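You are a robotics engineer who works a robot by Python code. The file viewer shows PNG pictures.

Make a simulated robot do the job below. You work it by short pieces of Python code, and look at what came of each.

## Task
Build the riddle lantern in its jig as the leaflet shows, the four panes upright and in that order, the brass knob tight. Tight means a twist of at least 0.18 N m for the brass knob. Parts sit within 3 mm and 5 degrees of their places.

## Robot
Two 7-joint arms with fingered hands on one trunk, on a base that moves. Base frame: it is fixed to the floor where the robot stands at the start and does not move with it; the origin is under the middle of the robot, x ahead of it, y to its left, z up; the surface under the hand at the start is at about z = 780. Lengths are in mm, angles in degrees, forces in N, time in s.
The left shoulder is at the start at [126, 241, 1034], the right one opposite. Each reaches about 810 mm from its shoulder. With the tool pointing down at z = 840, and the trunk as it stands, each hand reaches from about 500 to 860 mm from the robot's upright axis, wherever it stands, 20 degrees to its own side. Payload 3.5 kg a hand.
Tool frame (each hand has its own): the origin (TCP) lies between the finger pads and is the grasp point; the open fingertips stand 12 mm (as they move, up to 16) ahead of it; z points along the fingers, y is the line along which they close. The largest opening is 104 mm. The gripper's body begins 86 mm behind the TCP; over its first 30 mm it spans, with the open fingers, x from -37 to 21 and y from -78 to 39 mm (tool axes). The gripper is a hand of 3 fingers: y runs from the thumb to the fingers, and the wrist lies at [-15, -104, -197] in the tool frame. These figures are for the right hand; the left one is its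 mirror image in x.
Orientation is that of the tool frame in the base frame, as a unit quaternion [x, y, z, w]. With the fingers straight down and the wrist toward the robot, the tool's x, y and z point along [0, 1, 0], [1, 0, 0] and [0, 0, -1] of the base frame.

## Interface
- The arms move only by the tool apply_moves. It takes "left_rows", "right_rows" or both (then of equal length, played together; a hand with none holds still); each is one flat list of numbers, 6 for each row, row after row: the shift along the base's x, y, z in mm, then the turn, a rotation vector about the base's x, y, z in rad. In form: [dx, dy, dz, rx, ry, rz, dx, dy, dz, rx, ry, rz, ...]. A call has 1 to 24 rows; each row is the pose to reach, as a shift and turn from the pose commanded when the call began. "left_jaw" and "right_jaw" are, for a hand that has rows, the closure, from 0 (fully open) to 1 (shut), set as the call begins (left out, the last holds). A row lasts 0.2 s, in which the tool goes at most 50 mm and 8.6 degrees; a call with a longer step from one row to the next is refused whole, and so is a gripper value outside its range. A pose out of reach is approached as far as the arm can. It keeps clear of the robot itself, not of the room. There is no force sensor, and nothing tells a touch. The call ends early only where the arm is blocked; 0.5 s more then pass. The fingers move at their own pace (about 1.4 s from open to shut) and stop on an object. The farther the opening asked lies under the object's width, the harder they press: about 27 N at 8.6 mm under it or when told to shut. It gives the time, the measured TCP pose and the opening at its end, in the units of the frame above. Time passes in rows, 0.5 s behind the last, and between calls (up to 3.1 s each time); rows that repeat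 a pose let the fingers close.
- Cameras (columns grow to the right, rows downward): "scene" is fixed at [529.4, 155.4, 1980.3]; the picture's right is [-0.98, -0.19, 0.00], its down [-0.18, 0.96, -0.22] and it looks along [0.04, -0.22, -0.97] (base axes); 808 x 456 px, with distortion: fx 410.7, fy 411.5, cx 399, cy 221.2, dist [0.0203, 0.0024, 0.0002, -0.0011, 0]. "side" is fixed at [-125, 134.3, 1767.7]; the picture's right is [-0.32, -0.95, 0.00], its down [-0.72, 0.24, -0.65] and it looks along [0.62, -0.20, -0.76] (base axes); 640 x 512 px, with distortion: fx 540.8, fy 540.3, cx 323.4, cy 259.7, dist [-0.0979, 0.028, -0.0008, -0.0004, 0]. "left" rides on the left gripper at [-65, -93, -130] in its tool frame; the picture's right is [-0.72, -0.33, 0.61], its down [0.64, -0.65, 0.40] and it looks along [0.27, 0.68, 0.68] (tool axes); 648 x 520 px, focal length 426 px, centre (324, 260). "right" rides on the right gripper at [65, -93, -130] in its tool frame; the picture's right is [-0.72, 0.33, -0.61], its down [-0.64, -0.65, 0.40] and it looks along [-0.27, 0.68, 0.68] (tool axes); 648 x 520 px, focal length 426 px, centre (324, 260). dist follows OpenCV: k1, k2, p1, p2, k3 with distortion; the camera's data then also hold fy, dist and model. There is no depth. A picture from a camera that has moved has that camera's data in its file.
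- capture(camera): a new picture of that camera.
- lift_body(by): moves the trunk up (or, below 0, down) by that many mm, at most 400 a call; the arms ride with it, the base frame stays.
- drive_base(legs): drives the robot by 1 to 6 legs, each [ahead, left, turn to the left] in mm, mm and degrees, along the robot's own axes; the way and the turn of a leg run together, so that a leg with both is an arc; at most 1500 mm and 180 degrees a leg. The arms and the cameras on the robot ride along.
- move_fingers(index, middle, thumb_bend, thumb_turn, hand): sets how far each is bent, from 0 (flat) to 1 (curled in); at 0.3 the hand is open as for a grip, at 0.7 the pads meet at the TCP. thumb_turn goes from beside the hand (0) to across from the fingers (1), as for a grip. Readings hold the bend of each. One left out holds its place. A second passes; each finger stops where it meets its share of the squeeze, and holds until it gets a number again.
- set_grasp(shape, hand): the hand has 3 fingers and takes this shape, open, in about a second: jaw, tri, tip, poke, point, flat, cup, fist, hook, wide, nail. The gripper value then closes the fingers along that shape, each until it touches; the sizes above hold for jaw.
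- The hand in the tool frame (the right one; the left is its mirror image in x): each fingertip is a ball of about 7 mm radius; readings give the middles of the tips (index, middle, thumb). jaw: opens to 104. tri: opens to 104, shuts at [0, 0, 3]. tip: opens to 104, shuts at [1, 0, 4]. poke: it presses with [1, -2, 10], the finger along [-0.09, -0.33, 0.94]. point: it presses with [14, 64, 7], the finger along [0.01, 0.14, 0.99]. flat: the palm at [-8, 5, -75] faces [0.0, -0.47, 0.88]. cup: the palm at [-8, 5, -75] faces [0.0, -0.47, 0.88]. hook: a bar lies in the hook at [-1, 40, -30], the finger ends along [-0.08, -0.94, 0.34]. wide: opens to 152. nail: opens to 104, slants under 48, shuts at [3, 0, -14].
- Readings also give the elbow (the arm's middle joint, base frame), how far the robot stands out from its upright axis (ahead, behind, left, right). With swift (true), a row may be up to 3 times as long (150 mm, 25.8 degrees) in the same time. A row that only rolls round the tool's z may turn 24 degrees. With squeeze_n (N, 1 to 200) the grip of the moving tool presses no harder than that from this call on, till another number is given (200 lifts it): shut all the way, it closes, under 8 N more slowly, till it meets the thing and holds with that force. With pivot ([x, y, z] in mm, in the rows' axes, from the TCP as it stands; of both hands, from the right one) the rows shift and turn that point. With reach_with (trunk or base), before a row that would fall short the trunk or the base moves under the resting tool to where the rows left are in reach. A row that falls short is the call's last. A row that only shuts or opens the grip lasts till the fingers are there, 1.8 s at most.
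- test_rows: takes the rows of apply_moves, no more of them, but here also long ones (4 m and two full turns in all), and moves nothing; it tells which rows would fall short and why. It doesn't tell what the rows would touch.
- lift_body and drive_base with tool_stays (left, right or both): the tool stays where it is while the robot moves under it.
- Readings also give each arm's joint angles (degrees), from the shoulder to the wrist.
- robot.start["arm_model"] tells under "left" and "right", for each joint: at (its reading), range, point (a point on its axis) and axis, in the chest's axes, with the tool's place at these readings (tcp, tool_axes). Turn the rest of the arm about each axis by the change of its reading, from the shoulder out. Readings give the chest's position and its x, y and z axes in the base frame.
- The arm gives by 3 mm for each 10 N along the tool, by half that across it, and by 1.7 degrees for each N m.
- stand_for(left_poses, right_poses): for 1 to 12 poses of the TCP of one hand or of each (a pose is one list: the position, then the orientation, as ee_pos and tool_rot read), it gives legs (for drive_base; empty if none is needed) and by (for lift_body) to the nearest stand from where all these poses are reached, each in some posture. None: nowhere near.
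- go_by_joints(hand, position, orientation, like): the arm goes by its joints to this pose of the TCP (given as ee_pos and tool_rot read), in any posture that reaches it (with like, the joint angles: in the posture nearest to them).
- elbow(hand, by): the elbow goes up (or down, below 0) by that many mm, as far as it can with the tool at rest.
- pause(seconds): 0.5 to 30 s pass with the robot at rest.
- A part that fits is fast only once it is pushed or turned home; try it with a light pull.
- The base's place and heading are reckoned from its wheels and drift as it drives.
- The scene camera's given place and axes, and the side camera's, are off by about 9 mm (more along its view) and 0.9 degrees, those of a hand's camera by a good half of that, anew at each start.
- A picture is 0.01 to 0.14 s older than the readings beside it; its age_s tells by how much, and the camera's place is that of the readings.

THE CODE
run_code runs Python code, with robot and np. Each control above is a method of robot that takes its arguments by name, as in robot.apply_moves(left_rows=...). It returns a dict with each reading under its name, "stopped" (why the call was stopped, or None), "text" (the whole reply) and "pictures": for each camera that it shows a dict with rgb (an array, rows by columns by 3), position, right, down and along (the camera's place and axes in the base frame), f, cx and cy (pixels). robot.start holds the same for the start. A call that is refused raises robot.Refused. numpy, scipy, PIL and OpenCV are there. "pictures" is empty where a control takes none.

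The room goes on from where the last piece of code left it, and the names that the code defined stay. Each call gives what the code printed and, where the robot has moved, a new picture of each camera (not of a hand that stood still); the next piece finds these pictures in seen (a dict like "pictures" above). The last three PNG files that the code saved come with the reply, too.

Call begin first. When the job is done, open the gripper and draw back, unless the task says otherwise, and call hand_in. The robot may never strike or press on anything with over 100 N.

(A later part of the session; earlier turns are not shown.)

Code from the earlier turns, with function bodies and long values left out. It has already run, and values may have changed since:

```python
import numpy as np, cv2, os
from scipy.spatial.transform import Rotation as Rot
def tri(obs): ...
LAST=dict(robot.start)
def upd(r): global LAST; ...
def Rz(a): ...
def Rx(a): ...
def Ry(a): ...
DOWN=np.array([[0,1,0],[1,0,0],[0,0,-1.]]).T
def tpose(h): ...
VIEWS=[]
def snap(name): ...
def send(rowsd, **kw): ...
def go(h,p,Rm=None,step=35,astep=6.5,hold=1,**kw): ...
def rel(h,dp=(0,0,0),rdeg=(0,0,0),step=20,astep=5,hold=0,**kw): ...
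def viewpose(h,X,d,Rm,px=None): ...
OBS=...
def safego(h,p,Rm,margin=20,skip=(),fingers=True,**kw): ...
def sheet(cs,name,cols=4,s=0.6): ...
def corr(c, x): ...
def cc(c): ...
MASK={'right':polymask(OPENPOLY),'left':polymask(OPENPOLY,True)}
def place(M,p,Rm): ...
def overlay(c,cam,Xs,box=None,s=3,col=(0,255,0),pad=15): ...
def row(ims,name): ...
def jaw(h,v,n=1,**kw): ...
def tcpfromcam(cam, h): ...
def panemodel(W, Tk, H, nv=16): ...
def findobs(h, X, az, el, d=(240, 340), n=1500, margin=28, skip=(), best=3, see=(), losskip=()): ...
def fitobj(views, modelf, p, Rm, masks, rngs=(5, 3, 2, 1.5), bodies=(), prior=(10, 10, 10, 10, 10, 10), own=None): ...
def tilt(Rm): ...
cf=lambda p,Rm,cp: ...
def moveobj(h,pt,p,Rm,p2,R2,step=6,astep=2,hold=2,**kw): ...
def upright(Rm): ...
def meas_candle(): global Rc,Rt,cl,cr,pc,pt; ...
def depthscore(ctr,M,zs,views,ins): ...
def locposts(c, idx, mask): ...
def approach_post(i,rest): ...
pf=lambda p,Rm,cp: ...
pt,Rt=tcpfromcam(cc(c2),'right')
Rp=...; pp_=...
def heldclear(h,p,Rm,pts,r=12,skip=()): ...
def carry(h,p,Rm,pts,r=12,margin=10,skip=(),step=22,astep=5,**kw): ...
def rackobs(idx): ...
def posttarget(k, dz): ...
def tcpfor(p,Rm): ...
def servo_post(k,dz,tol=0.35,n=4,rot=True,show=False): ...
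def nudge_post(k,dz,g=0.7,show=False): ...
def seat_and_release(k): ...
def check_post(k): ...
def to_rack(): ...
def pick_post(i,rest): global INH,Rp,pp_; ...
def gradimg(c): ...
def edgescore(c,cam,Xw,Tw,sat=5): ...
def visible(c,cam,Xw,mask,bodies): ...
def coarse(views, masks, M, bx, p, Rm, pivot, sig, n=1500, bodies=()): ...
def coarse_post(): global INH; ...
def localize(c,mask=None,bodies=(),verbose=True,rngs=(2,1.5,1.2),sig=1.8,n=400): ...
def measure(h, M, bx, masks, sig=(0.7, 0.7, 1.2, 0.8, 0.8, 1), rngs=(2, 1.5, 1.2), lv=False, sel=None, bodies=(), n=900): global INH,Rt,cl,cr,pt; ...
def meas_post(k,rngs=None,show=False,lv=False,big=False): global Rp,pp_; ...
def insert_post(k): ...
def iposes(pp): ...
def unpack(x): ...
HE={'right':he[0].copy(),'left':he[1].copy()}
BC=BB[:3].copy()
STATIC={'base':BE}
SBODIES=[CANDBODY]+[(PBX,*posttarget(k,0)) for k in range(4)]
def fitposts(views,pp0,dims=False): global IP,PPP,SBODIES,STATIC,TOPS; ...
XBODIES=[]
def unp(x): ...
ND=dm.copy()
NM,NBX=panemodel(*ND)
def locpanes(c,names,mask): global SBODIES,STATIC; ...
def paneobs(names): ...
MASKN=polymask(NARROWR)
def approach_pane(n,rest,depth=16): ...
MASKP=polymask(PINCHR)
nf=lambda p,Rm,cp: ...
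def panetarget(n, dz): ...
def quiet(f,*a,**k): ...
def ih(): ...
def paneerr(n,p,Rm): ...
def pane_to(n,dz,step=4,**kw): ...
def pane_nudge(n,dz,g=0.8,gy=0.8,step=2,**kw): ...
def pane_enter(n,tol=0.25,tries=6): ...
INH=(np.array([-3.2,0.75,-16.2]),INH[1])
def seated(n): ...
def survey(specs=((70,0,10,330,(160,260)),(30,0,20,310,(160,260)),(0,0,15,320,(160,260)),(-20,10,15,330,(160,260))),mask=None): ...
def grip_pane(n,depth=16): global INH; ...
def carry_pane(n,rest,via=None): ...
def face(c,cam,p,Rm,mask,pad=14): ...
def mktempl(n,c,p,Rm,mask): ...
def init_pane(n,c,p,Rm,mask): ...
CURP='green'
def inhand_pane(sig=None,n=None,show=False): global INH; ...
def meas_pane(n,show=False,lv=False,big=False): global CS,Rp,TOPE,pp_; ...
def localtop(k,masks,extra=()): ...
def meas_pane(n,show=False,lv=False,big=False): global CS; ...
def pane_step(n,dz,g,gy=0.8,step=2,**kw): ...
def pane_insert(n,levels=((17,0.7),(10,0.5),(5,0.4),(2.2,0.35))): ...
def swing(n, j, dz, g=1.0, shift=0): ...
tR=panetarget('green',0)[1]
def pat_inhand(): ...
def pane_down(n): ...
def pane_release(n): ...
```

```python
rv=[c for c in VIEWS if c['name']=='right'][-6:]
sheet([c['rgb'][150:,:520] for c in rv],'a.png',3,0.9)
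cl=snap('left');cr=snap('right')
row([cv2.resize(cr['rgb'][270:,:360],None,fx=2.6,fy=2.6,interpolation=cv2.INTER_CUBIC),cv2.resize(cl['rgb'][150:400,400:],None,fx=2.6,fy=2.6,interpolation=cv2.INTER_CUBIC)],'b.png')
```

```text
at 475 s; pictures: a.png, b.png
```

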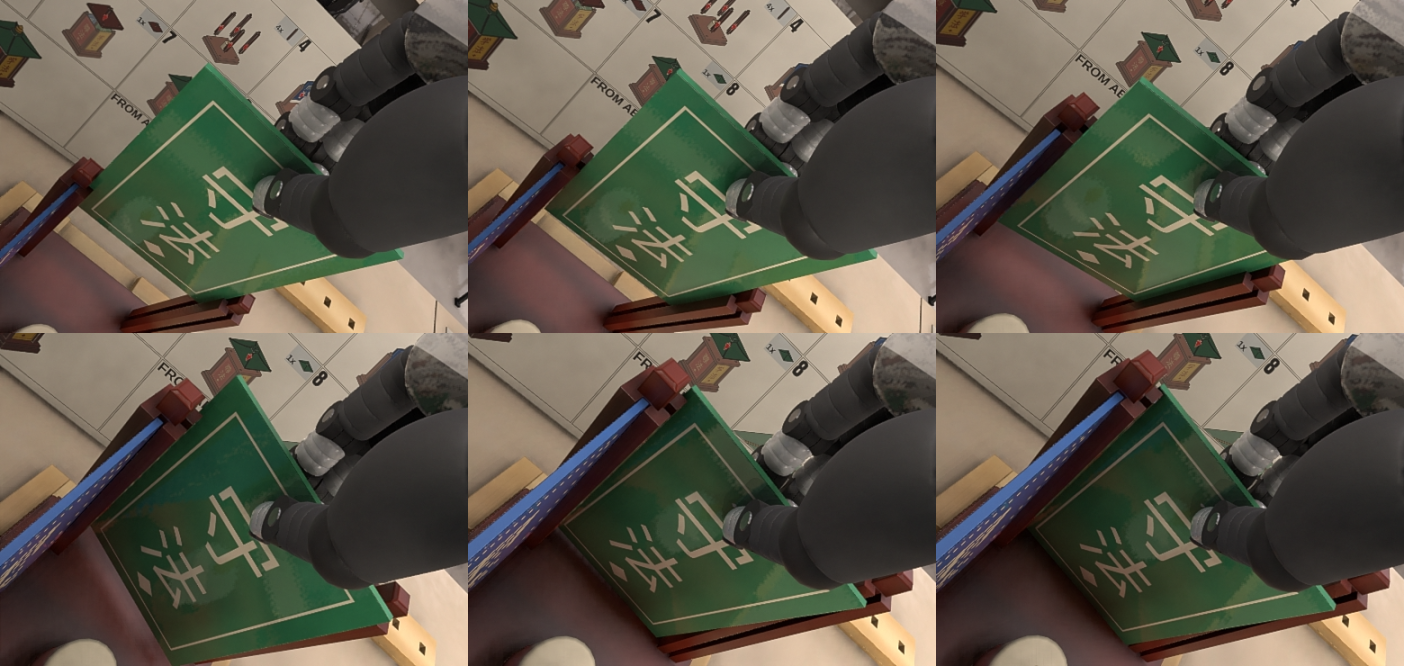

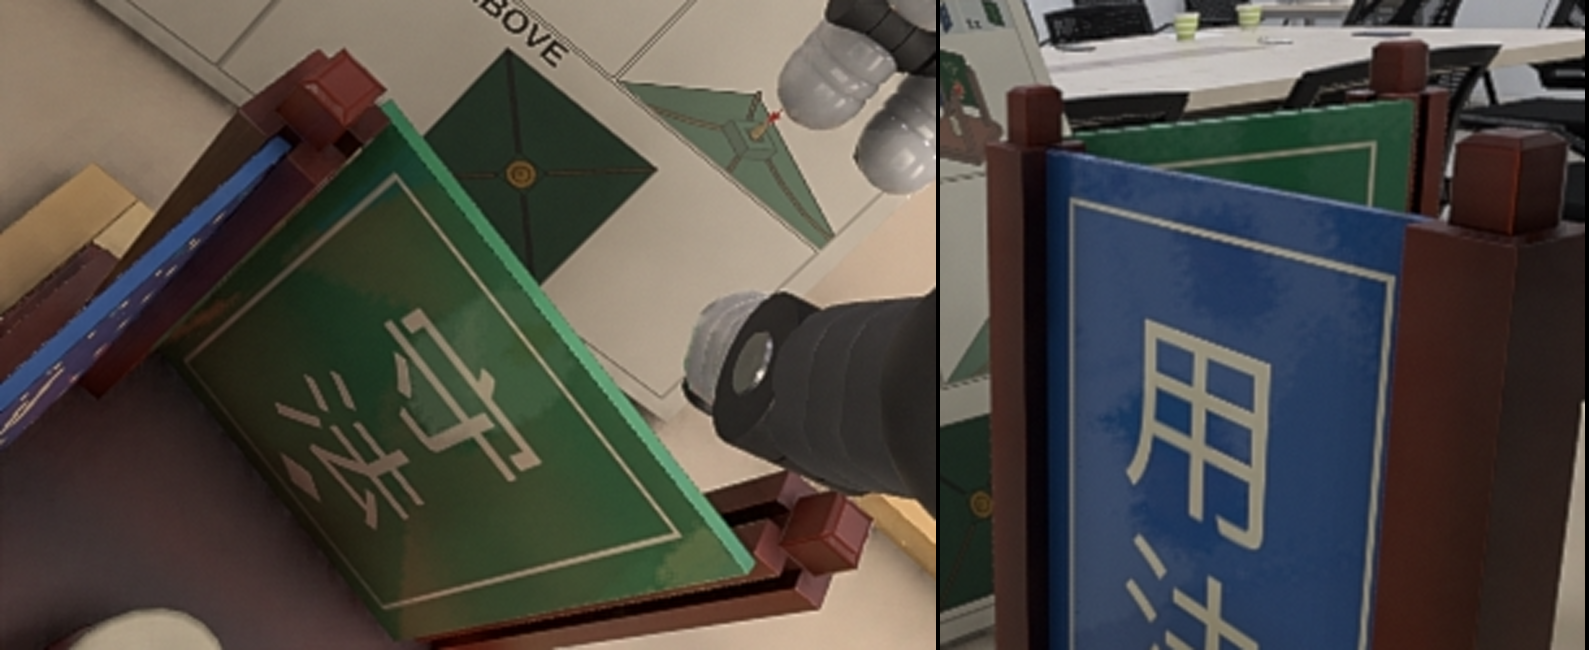

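```python
XBODIES.pop();SBODIES.pop()
p,Rm=tpose('right');safego('right',[p[0],p[1]-30,1110],Rm,fingers=False)
V=[]
for yaw,rx,ry,d,px_ in ((-10,10,20,300,(160,260)),(30,0,25,290,(160,260)),(60,10,20,300,(160,260))):
    Rm=Rz(yaw)@Rx(rx)@Ry(ry)@DOWN; p=viewpose('right',BC+[20,0,150],d,Rm,px_)
    if safego('right',p,Rm,hold=3): c=snap('right');c['mask']=MASKN;V.append(c)
V.append(snap('left'))
ST0=dict(STATIC);STATIC={k:ST0[k] for k in ('base','p0','p3')}
for c in V: localize(c,c.get('mask'))
STATIC=ST0
row([overlay(c,cc(c),[np.vstack([STATIC['p1'][0][::3],STATIC['p2'][0][::3]])],box=(0,60,340,440),s=1.6) for c in V[:3]],'a.png')
```

```text
loc right n 285 of 310 inl 253 dev [1.58 0.53 0.7 ] [ 0.22 -0.1   0.  ]
 loc right n 249 of 275 inl 218 dev [-0.1   0.89  0.01] [ 0.11 -0.13  0.04]
 loc right n 250 of 259 inl 236 dev [-0.43  0.53 -0.14] [0.07 0.02 0.02]
 loc left n 58 of 81 inl 48 dev [-1.61 -0.03 -0.75] [-0.05  0.02 -0.17]
at 482 s; pictures: scene, right, side, a.png
```

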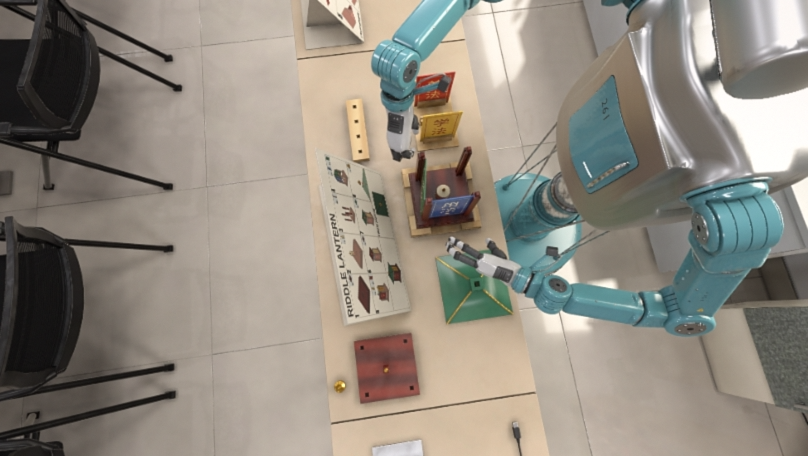

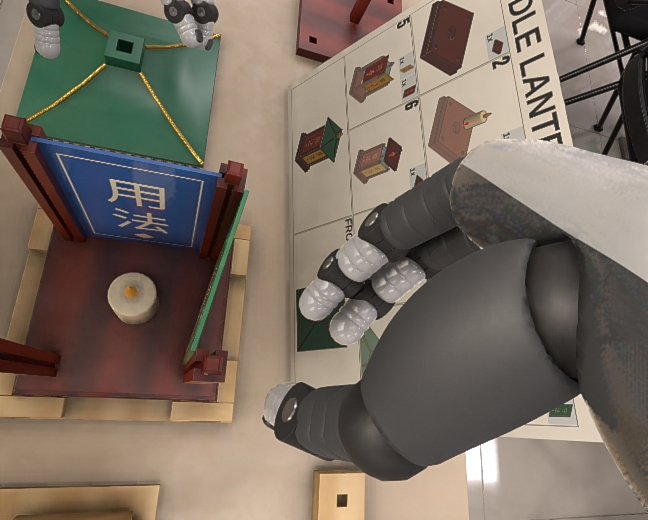

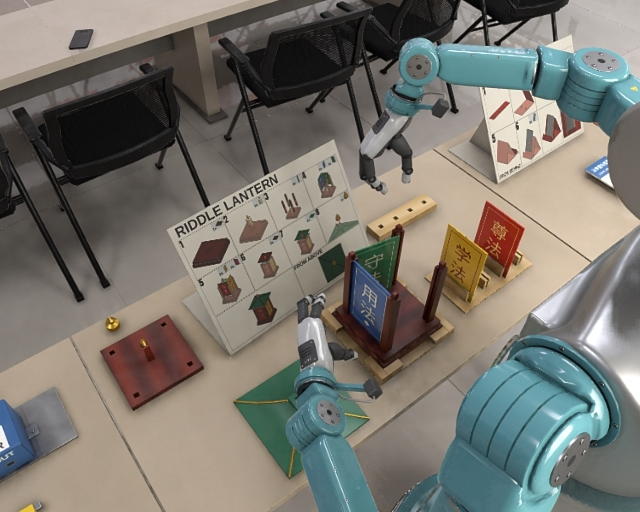

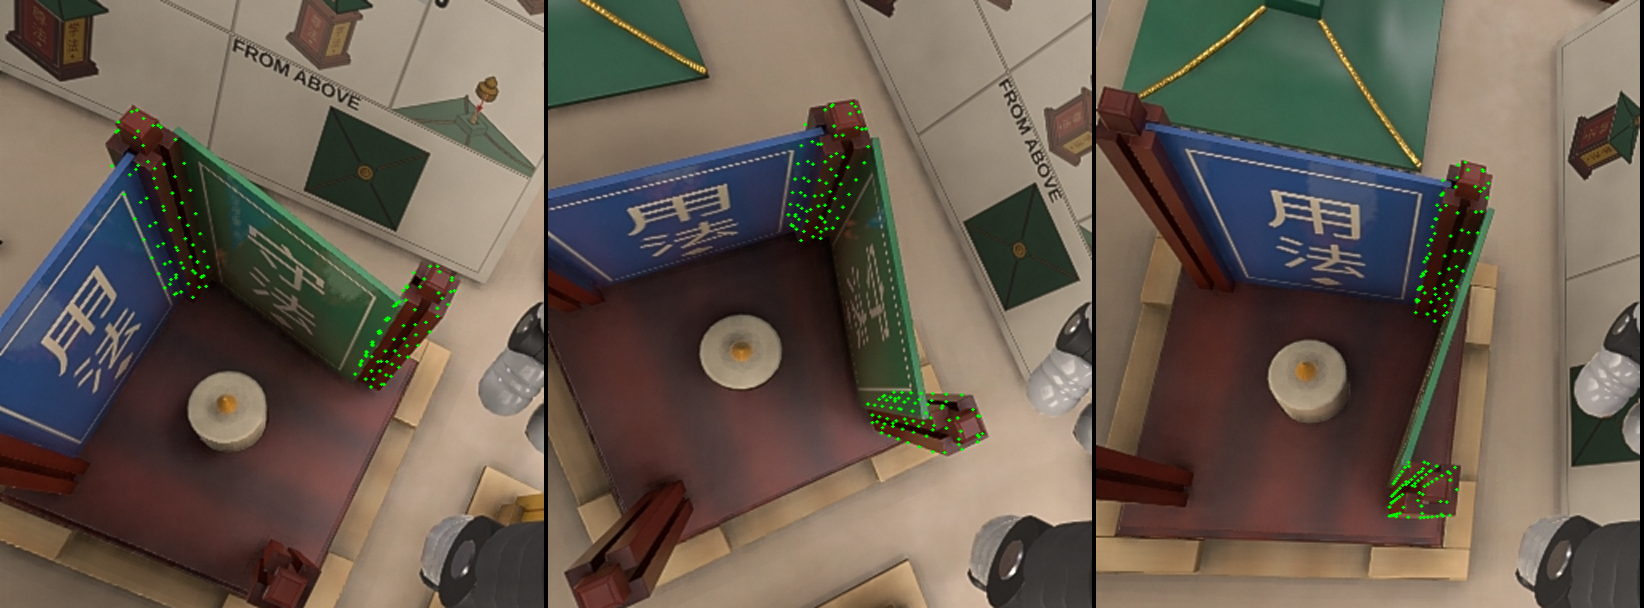

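```python
A,e1=tri([(cc(c),o) for c,o in zip(V,[(111,142),(204,147.5),(247,191)])]);B_,e2=tri([(cc(c),o) for c,o in zip(V,[(251,250.6),(235,321)])]);print(A,B_,e1,e2,np.linalg.norm(A-B_))
d=B_-A;pg,Rg=fitobj(V[:3],nf,(A+B_)/2,Rz(np.degrees(np.arctan2(d[1],d[0]))),[MASKN]*3,rngs=(5,3,2,1.5),own=NBX,bodies=SBODIES)
print(pg,Rot.from_matrix(Rg).as_euler('xyz',degrees=True),paneerr('green',pg,Rg))
row([overlay(c,cc(c),[nf(pg,Rg,0)[0][e[2]]],s=2) for c,e in zip(V[:3],fitobj.E)],'a.png')
```

```text
[ 444.07 -297.43  988.65] [ 424.19 -403.09  986.38] [array([-0.7, -0.4]), array([0.5, 0. ]), array([-0.5,  0.5])] [array([-0.2,  0. ]), array([0.1, 0.1])] 107.53797270870969
 fit n [np.int64(71), np.int64(54), np.int64(80)] inl 163 sd [0.05 0.07 0.18 0.05 0.03 0.04]
[ 433.99 -349.9   990.03] [   0.07   -0.11 -100.78] (array([[ -53.61,   11.54, -168.64],
       [  53.16,  -10.43, -168.44]]), array([-0.57,  0.42, -0.54]))
at 482 s; pictures: a.png
```

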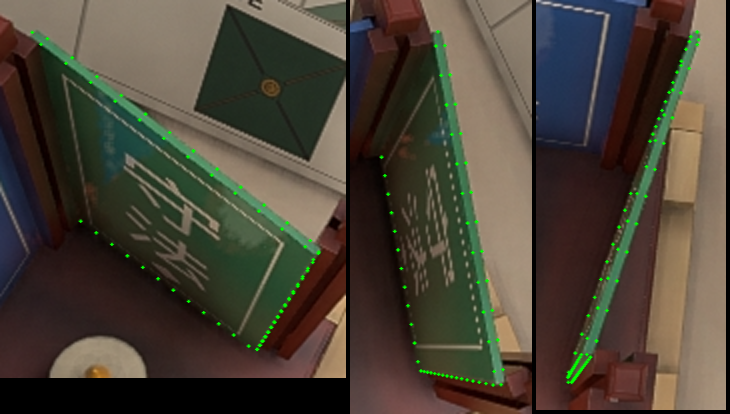

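```python
Rg_=Rz(-10.8)@DOWN;tgt=pg+[0,0,-19]-Rg_@[-2.5,-0.5,0]
XG=(NBX,pg,Rg)
safego('right',[450,-400,1110],Rz(15)@DOWN,fingers=False);safego('right',tgt+[0,0,90],Rg_,fingers=False);go('right',tgt+[0,0,50],Rg_,step=15,hold=2)
def loc_green():
    global pt,Rt,c
    c=snap('right');STATIC['g']=place(NM,pg,Rg);localize(c,MASKN,bodies=[XG]);STATIC.pop('g');pt,Rt=tcpfromcam(cc(c),'right');print('tcp err',pt-tgt,np.degrees(Rot.from_matrix(Rt@Rg_.T).as_rotvec()))
loc_green();moveobj('right',pt,pt,Rt,tgt+[0,0,22],Rg_,step=8);loc_green()
moveobj('right',pt,pt,Rt,tgt,Rt,step=6);loc_green()
row([overlay(c,cc(c),[c['locpts']],box=(0,150,520,520),s=1.8)],'a.png')
```

```text
loc right n 154 of 180 inl 92 dev [-0.49 -0.14 -0.26] [-0.39  0.14  0.45]
tcp err [-2.44  0.96 52.46] [-0.4  -0.07  0.47]
 loc right n 134 of 173 inl 83 dev [-0.17  0.28 -0.54] [-0.13 -0.01  0.33]
tcp err [ 0.4  -0.25 20.51] [-0.11 -0.03 -0.31]
 loc right n 111 of 158 inl 76 dev [-2.25 -0.44  0.46] [-0.33 -0.02 -0.  ]
tcp err [-0.25  0.06  1.78] [ 0.14 -0.35 -0.5 ]
at 489 s; pictures: scene, right, side, a.png
```

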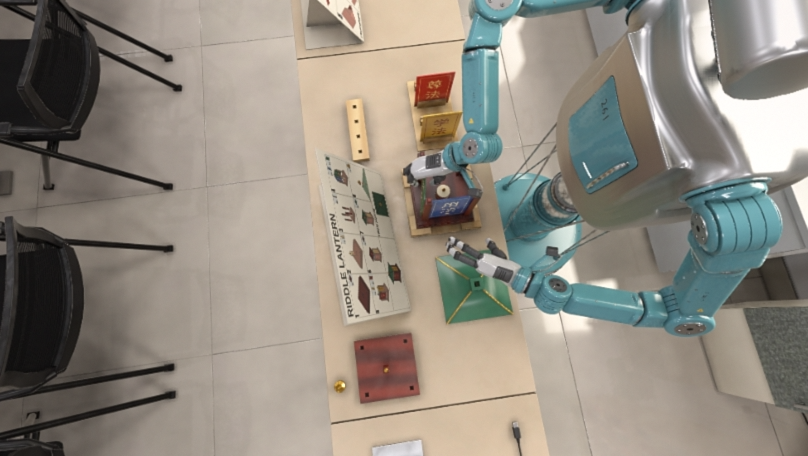

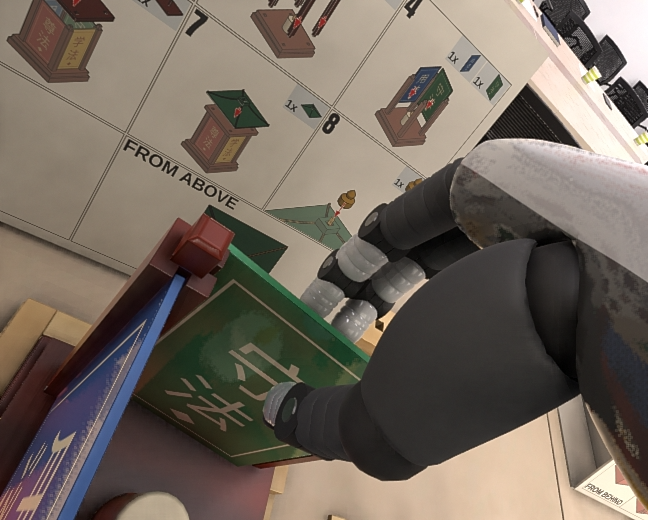

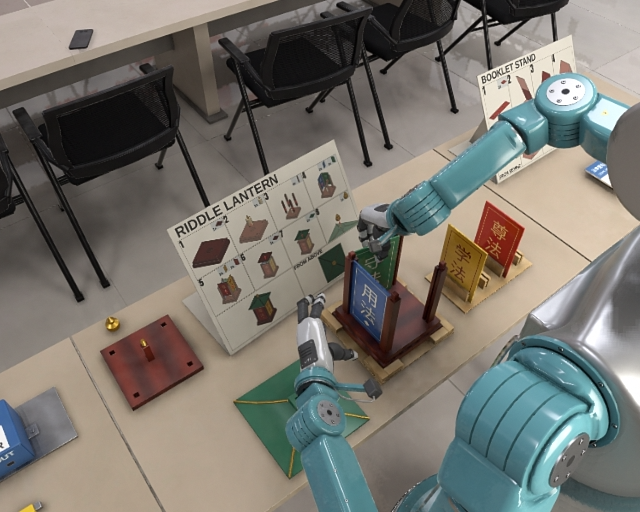

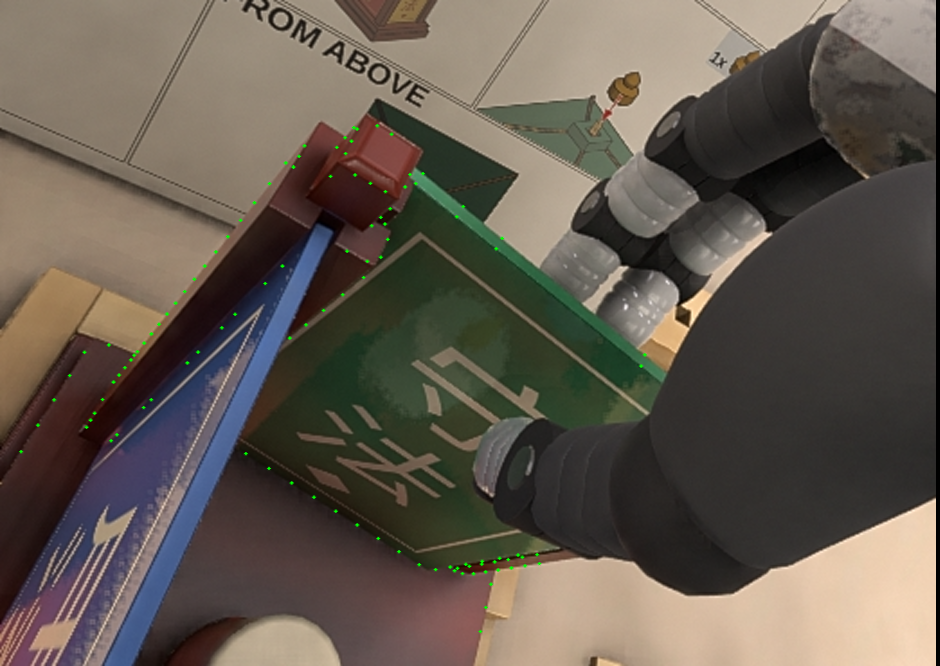

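```python
def fing(h,i,m,t):
    r=upd(robot.move_fingers(index=i,middle=m,thumb_bend=t,hand=h));print((i,m,t),'gap',LAST[h+'_finger_gap'],LAST[h+'_fingertips'],LAST[h+'_bend']);return r
INH=(Rt.T@(pg-pt),Rt.T@Rg)
print(pat_inhand())
for v in (0.63,0.66,0.68,0.70):
    fing('right',v,v,v);print('   ',pat_inhand())
```

```text
[ -2.79  -0.14 -17.1    0.29  -0.13  -0.67]
(0.63, 0.63, 0.63) gap 19.2 [[5.9, 16.5, 4.9], [-10.8, 17.1, 3.9], [0.4, -16.6, 3.1]] [0.63, 0.62, 0.61, 1.0]
    [ -2.52  -0.22 -17.16   0.27  -0.22  -0.61]
(0.66, 0.66, 0.66) gap 11.3 [[5.7, 11.7, 4.3], [-10.7, 12.7, 3.4], [0.9, -13.1, 2.4]] [0.66, 0.65, 0.65, 1.0]
    [ -2.37  -0.56 -17.76   0.22  -0.19  -0.69]
(0.68, 0.68, 0.68) gap 6.4 [[6.0, 10.6, 4.1], [-11.0, 10.1, 4.1], [0.3, -11.0, 2.3]] [0.68, 0.68, 0.67, 1.0]
    [ -2.38  -0.67 -17.94   0.2   -0.19  -0.7 ]
(0.7, 0.7, 0.7) gap 1.8 [[5.4, 7.8, 4.2], [-11.3, 6.3, 3.2], [0.2, -8.0, 3.0]] [0.7, 0.7, 0.7, 1.0]
    [ -3.68   0.85 -17.68   0.39  -0.21   1.47]
at 493 s; pictures: scene, right, side
```

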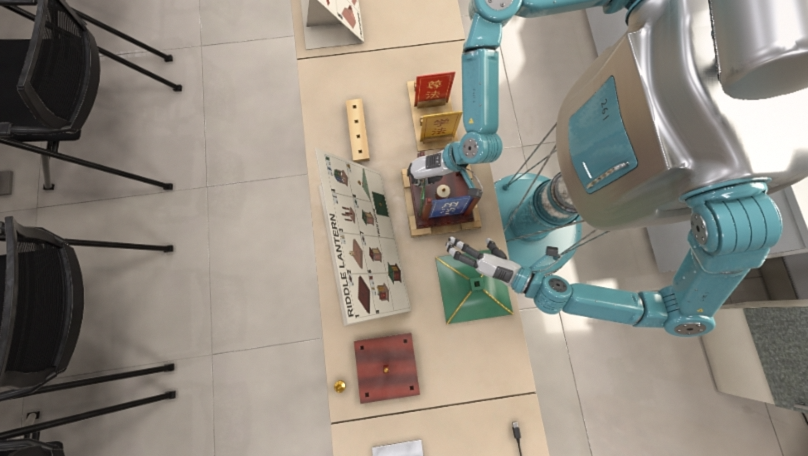

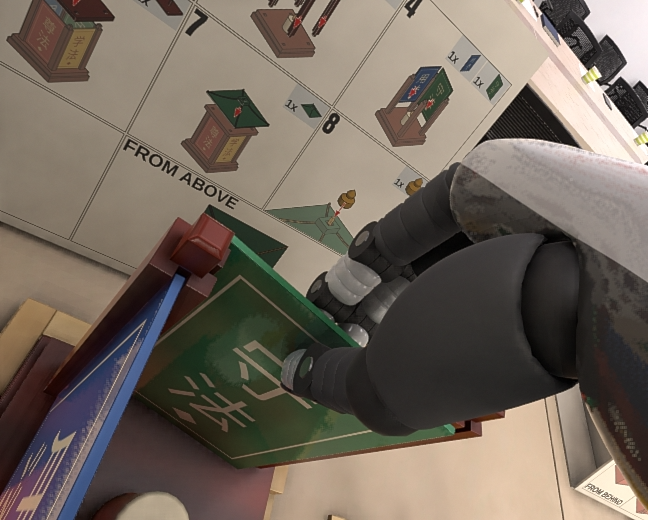

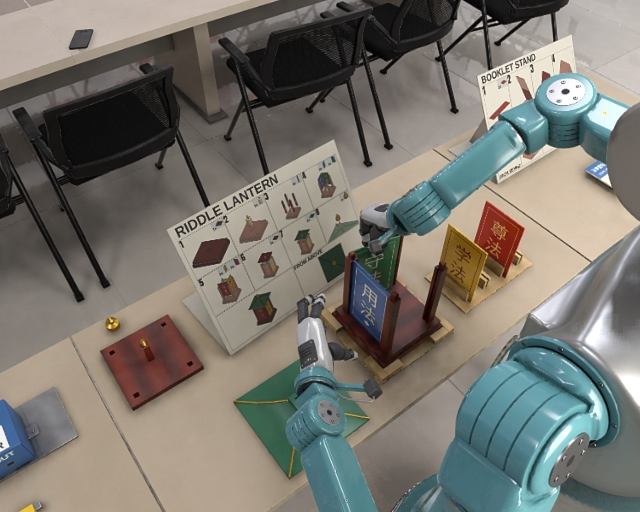

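```python
fing('right',0.708,0.706,0.708);print('   ',pat_inhand())
rel('right',(0,0,5),step=1.5,hold=1);print(tpose('right')[0],pat_inhand())
for i in range(5):
    upd(robot.pause(seconds=2));print(LAST['clock'],pat_inhand(),LAST['right_finger_gap'])
```

```text
(0.708, 0.706, 0.708) gap 2.7 [[5.4, 1.3, 3.5], [-11.9, 3.9, 2.8], [-1.8, -14.2, 4.8]] [0.71, 0.71, 0.7, 1.0]
    [ -5.99  -5.46 -19.     0.15  -0.14   4.23]
[ 436.28 -348.03  976.2 ] [ -5.39   0.42 -17.08   2.88  -0.58  -8.76]
497.7 [ -5.31   0.36 -17.1    2.84  -0.64  -8.75] 0.9
499.7 [ -5.27   0.38 -17.07   2.86  -0.68  -8.7 ] 0.9
501.7 [ -5.23   0.27 -17.22   2.83  -0.67  -8.69] 0.9
503.7 [ -5.31   0.41 -17.     2.86  -0.66  -8.73] 0.9
505.7 [ -5.25   0.15 -17.46   2.83  -0.59  -8.91] 0.9
at 506 s; pictures: scene, right, side
```

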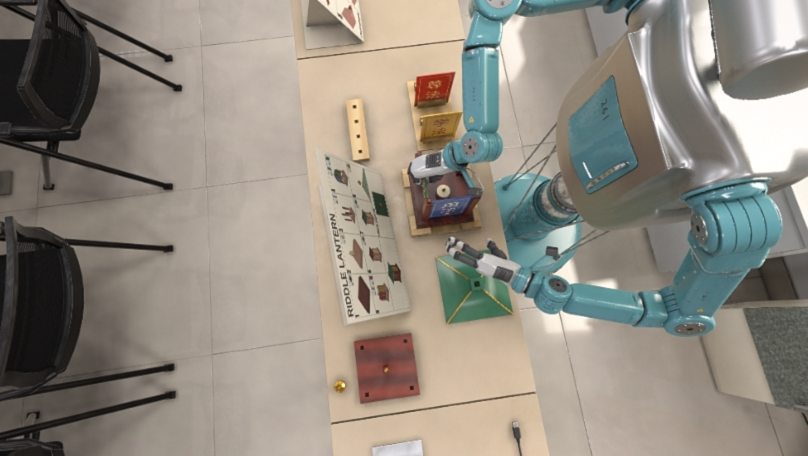

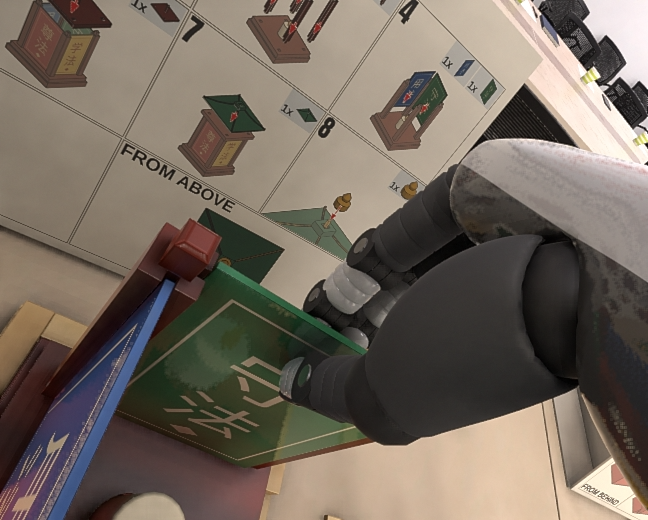

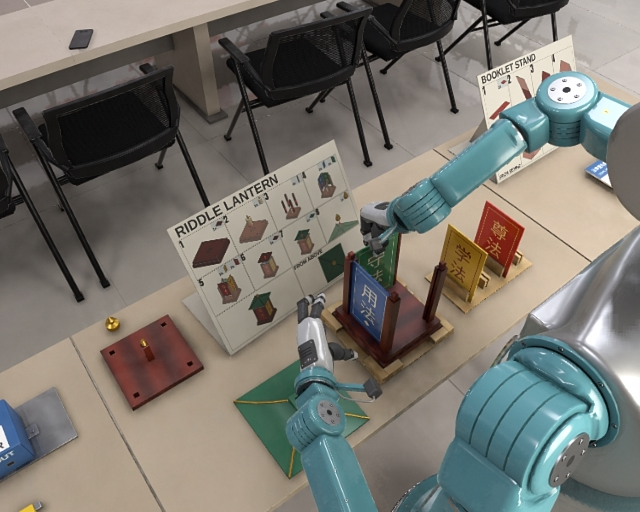

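```python
cl=snap('left');cr=snap('right');cr['fit']=corr(cr,HE['right']);pt,Rt=tcpfromcam(cc(cr),'right')
p,Rm=init_pane('green',cr,pt+Rt@INH[0],Rt@INH[1],MASKP);INH=(Rt.T@(p-pt),Rt.T@Rm);print(paneerr('green',p,Rm))
STATIC={k:ST0[k] for k in ('base','p0','p3')};localize(cl);STATIC=ST0
PP=np.vstack([STATIC['p1'][0][::2],STATIC['p2'][0][::2]])
row([overlay(cl,cc(cl),[nf(p,Rm,0)[0],PP],box=(400,130,648,400),s=3),overlay(cr,cc(cr),[nf(p,Rm,0)[0]],box=(30,200,420,500),s=2.4)],'a.png')
s1=robot.capture(camera='side')['pictures']['side']['rgb'];s2=robot.capture(camera='scene')['pictures']['scene']['rgb']
row([cv2.resize(s1[220:360,320:460],None,fx=5,fy=5,interpolation=cv2.INTER_CUBIC),cv2.resize(s2[135:245,390:500],None,fx=6,fy=6,interpolation=cv2.INTER_CUBIC)],'b.png')
```

```text
pattern 48 of 60 rms 0.35
(array([[ -51.94,   -3.05, -165.11],
       [  56.87,   -9.47, -164.17]]), array([1.49, 1.82, 3.16]))
 loc left n 59 of 81 inl 49 dev [-1.42 -0.73 -0.65] [-0.03  0.02 -0.32]
at 506 s; pictures: a.png, b.png
```

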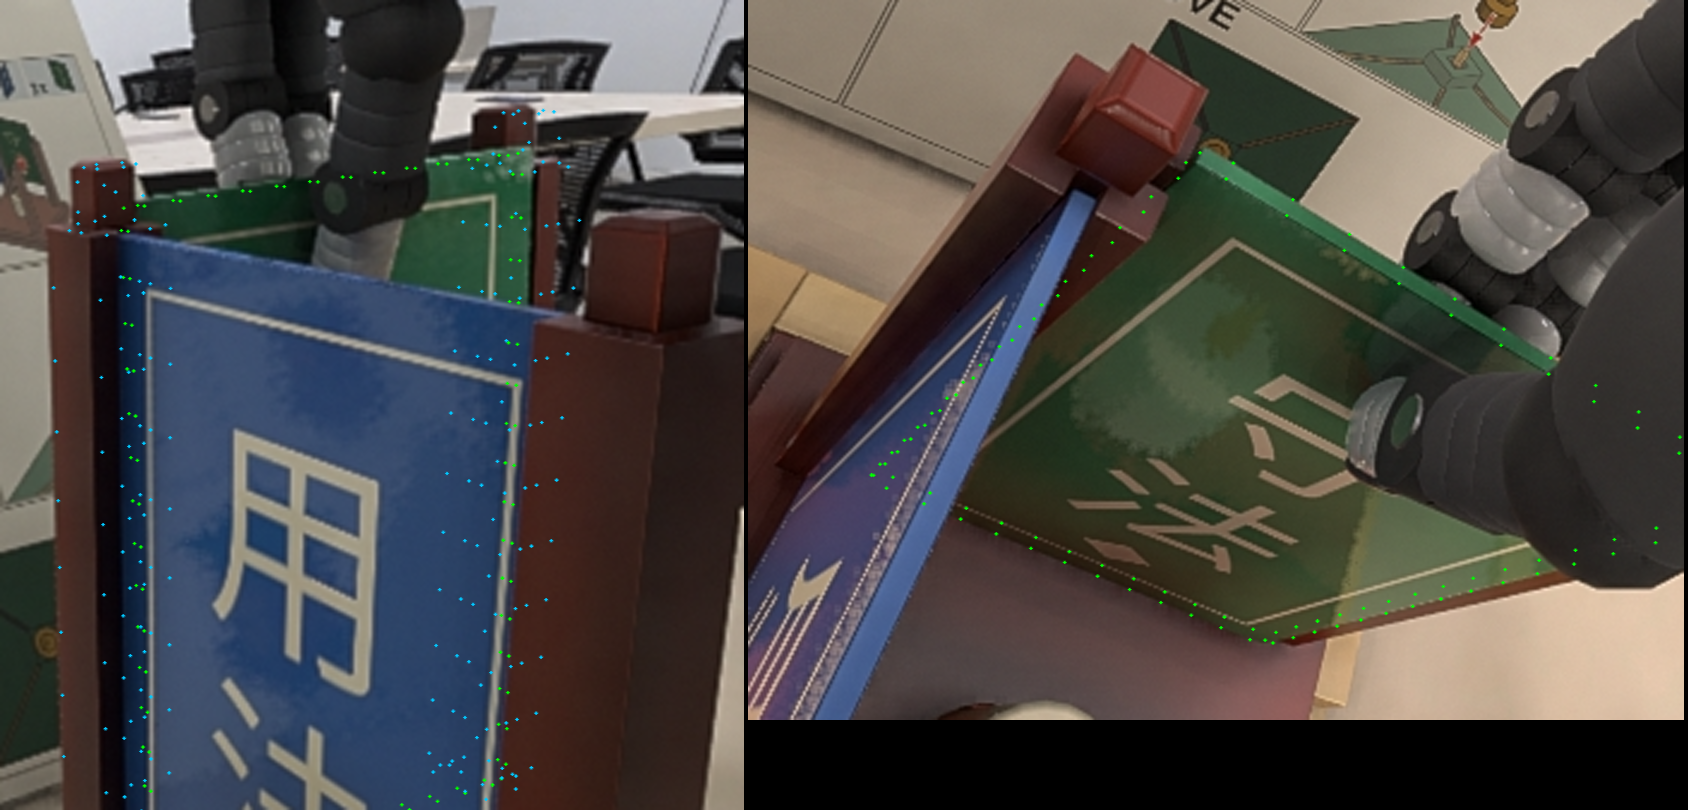

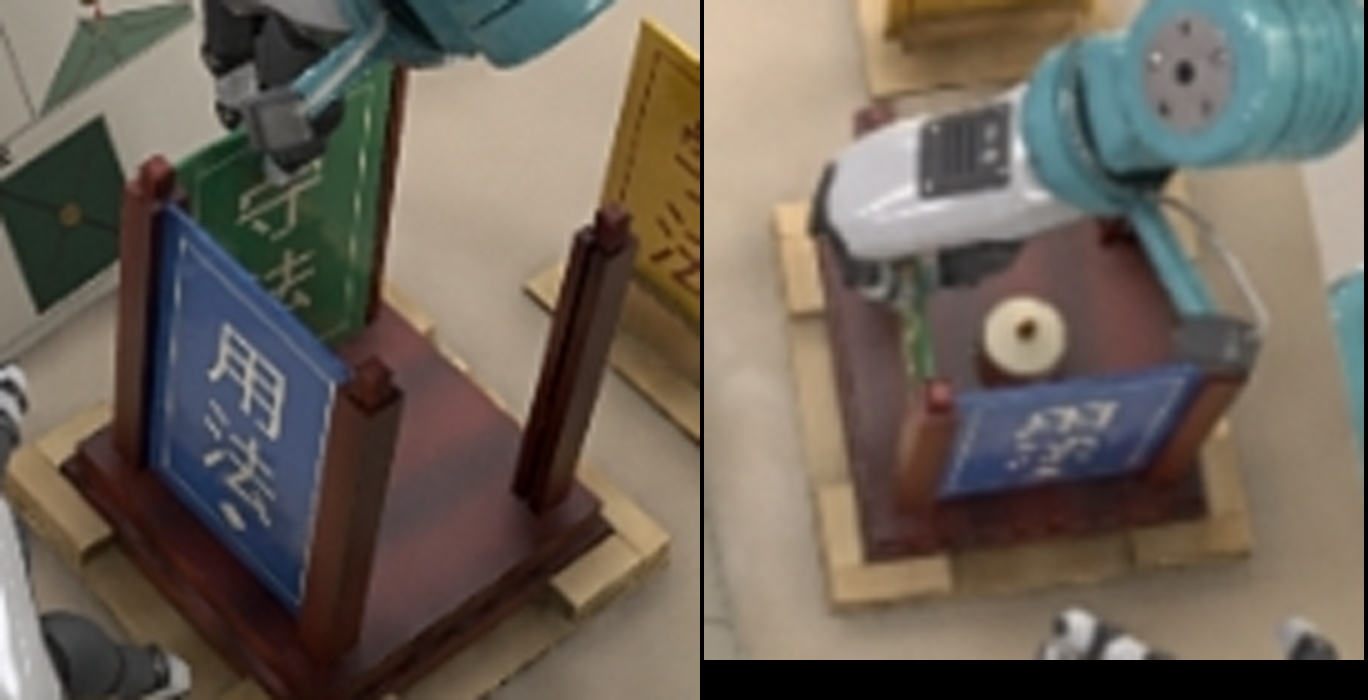

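```python
def leftcrop(): return snap('left')['rgb'][60:420,400:]
ims=[leftcrop()]
rel('right',(-3.5,-1.5,1),(0,0,-3),step=1,astep=0.7,hold=1);print(pat_inhand());ims.append(leftcrop())
rel('right',(0,0,10),step=2,hold=1);print(pat_inhand());ims.append(leftcrop())
row([cv2.resize(i,None,fx=2,fy=2,interpolation=cv2.INTER_CUBIC) for i in ims],'a.png')
```

```text
[ -4.92  -1.19 -18.66   1.1   -0.4   -9.55]
[ -4.77  -1.58 -19.16   0.76  -0.46  -9.58]
at 509 s; pictures: scene, right, side, a.png
```

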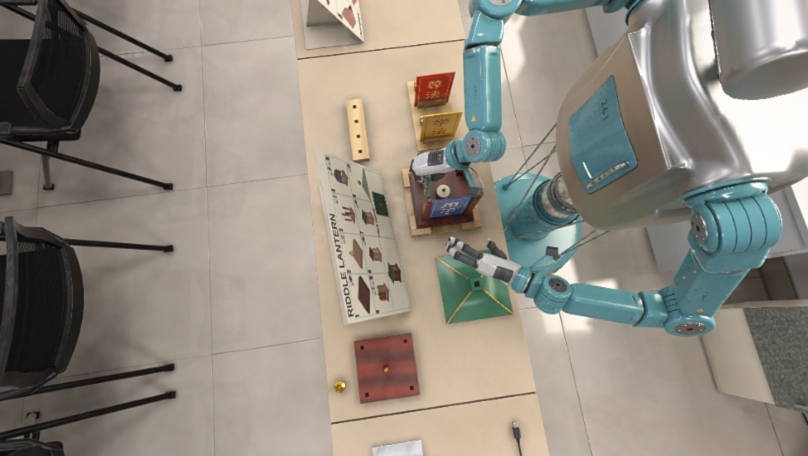

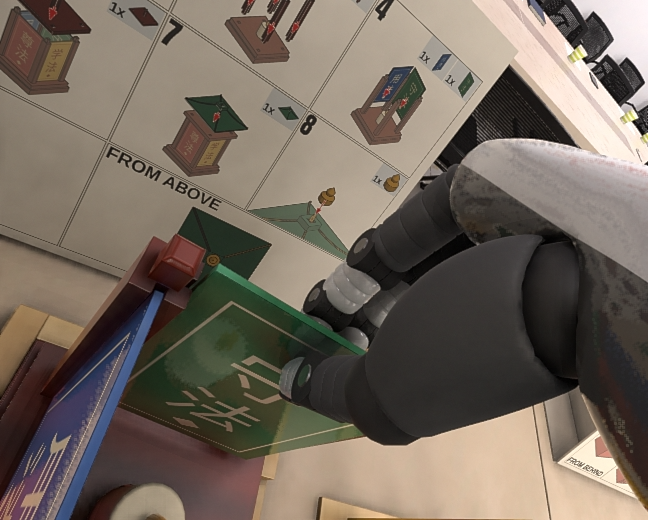

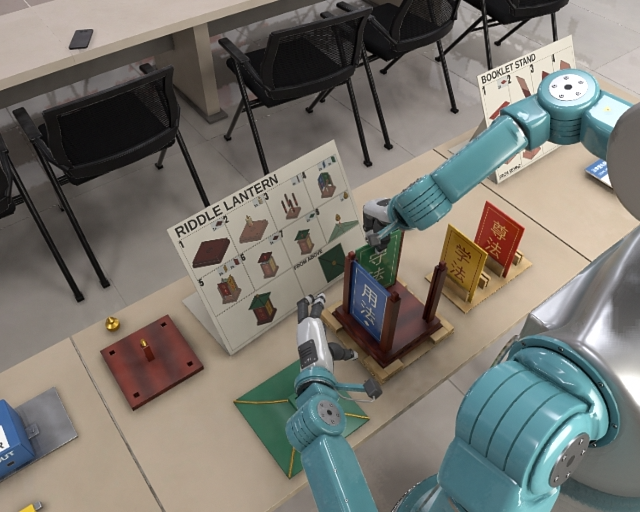

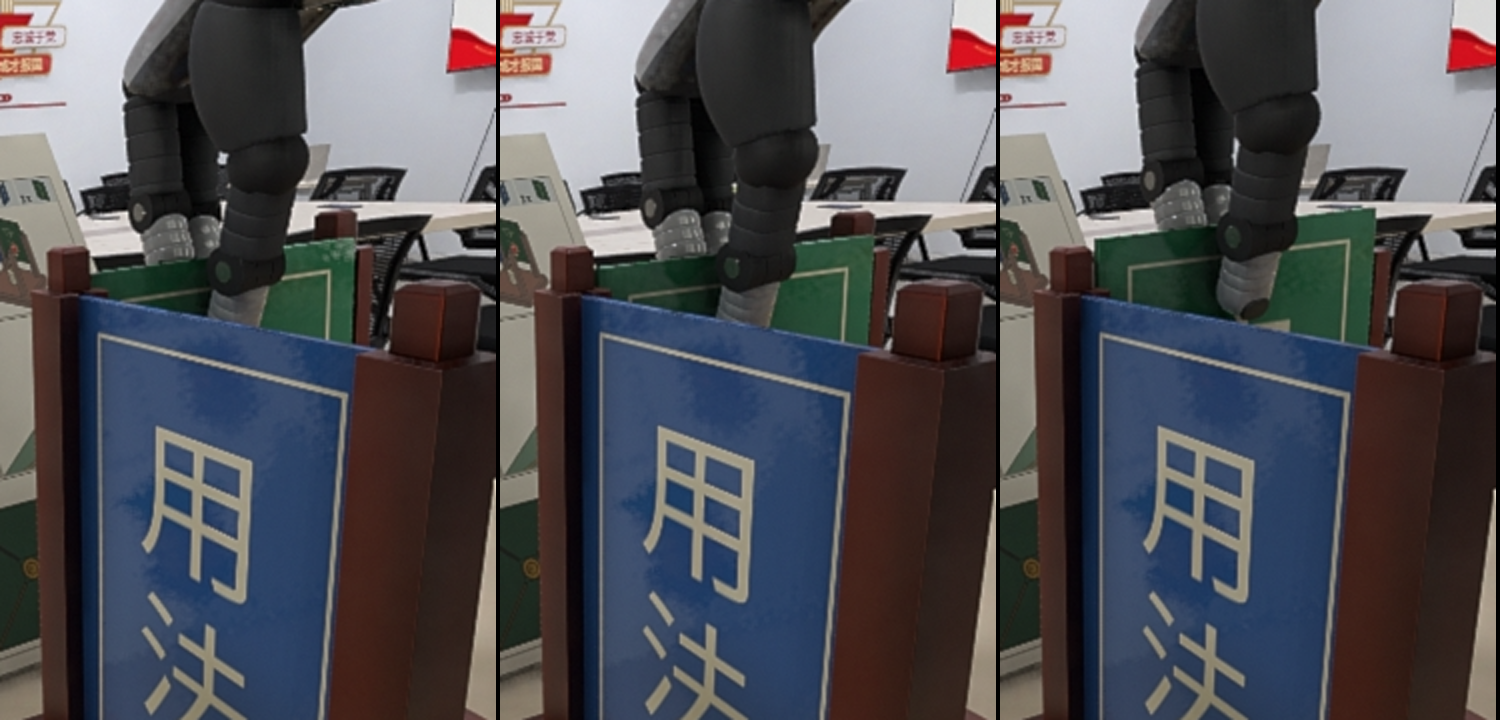

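```python
rel('right',(-2,-1,5),(0,0,-2),step=1.5,astep=0.7);ims=[]
for dz in (40,60,85):
    rel('right',(0,0,dz),step=6,hold=1);print(tpose('right')[0],pat_inhand());ims.append(leftcrop())
row([cv2.resize(i,None,fx=1.5,fy=1.5,interpolation=cv2.INTER_CUBIC) for i in ims],'a.png')
for i in range(3):
    upd(robot.pause(seconds=3));quiet(inhand_pane);print(LAST['clock'],ih(),LAST['right_finger_gap'],LAST['right_fingertips'])
```

```text
[ 430.96 -349.09 1030.9 ] [ -5.28  -0.71 -17.87   1.12  -0.11  -9.96]
[ 429.89 -349.79 1092.4 ] [ -4.91  -1.44 -19.12   0.92  -0.09 -10.04]
[ 430.07 -350.17 1177.  ] [ -5.35  -1.25 -18.85   0.93   0.84 -10.28]
520.2 [ -5.72  -0.97 -18.33   1.02   1.05 -10.32  -3.23  -4.46 149.62] 0.9 [[5.8, 2.6, 3.3], [-12.0, 6.9, 3.7], [-1.3, -11.3, 3.0]]
523.2 [ -5.73  -0.94 -18.31   1.02   1.05 -10.31  -3.24  -4.42 149.64] 0.9 [[5.8, 2.6, 3.3], [-12.0, 6.9, 3.7], [-1.3, -11.3, 3.0]]
526.2 [ -5.71  -0.99 -18.39   1.     1.05 -10.34  -3.2   -4.44 149.55] 0.9 [[5.8, 2.6, 3.3], [-12.0, 6.9, 3.7], [-1.3, -11.3, 3.0]]
at 526 s; pictures: scene, right, side, a.png
```

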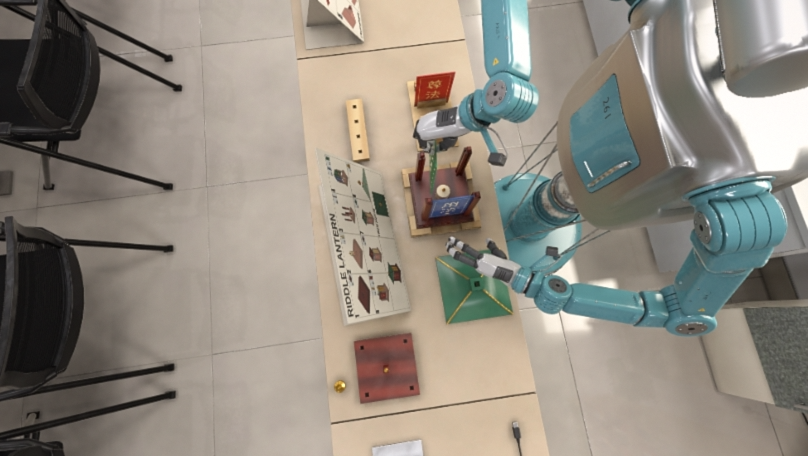

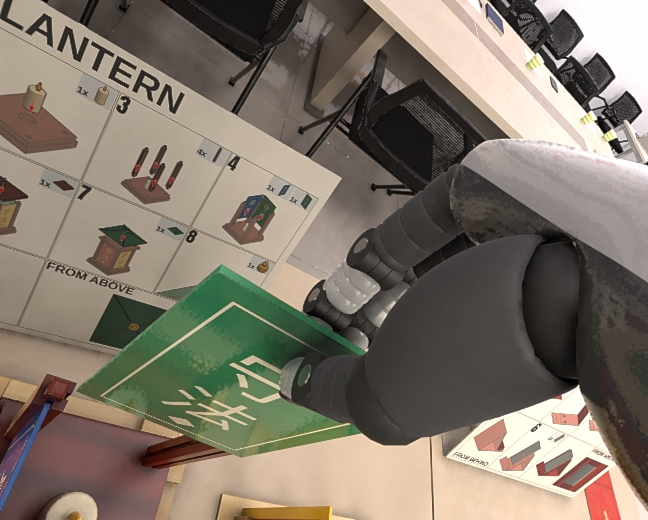

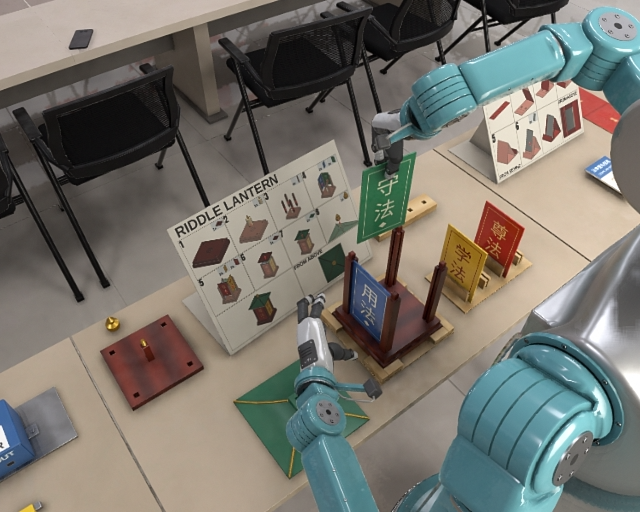

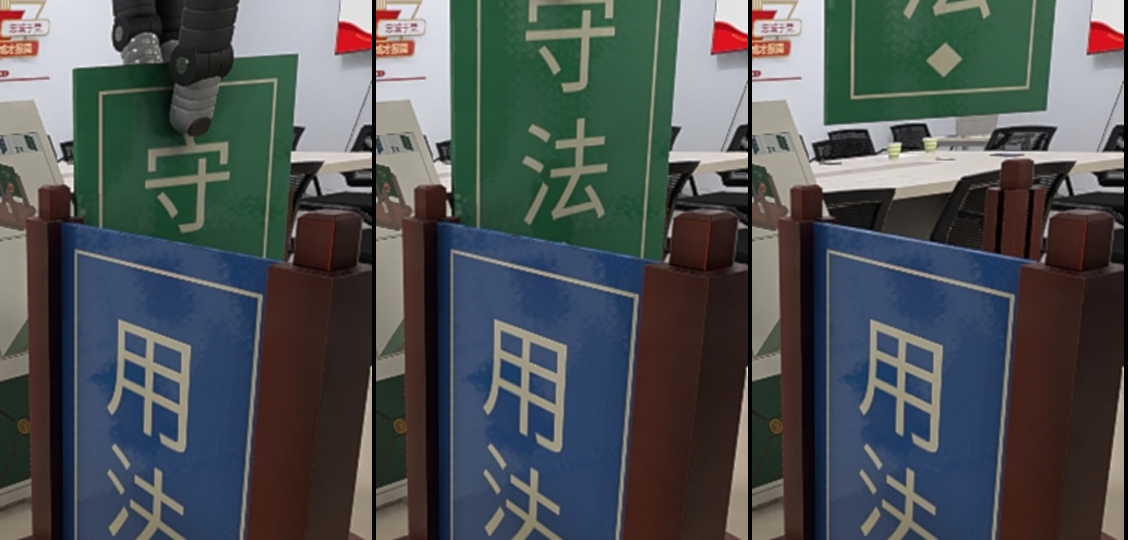

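```python
OBS.pop('in_green');ND[2]=168.6;NM,NBX=panemodel(*ND)
meas_pane('green',lv=True);pane_to('green',30);pane_to('green',20,show=True)
print([localtop(k,[MASK['left'],MASKP],[(NBX,pp_,Rp)]) for k in range(3)])
```

```text
526 green thick [ -3.8  -15.84] along 0.85 h [36.72 34.59] top [ 4.73 -6.7 ] ih [-19.63   0.83   1.02 -10.59] posts [-0.07 -0.12  0.65  0.43] n [40, 58] [223, 250] inl 0.75
528 green thick [-3.01 -3.4 ] along -1.83 h [30.48 29.39] top [-0.01 -0.26] ih [-19.77   2.01   1.46 -10.69] posts [-0.06 -0.1   0.41  0.27] n [42, 56] [217, 265] inl 0.76
529 green thick [-0.38 -0.97] along -0.06 h [20.19 19.9 ] top [0.57 0.34] ih [-19.14   2.01   1.51 -10.56] posts [-0.1  -0.12  0.54  0.38] n [32, 54] [225, 262] inl 0.73
[array([-0.05,  0.06]), array([-0.13,  0.1 ]), array([ 0.39, -0.54])]
at 529 s; pictures: scene, right, side, a.png
```

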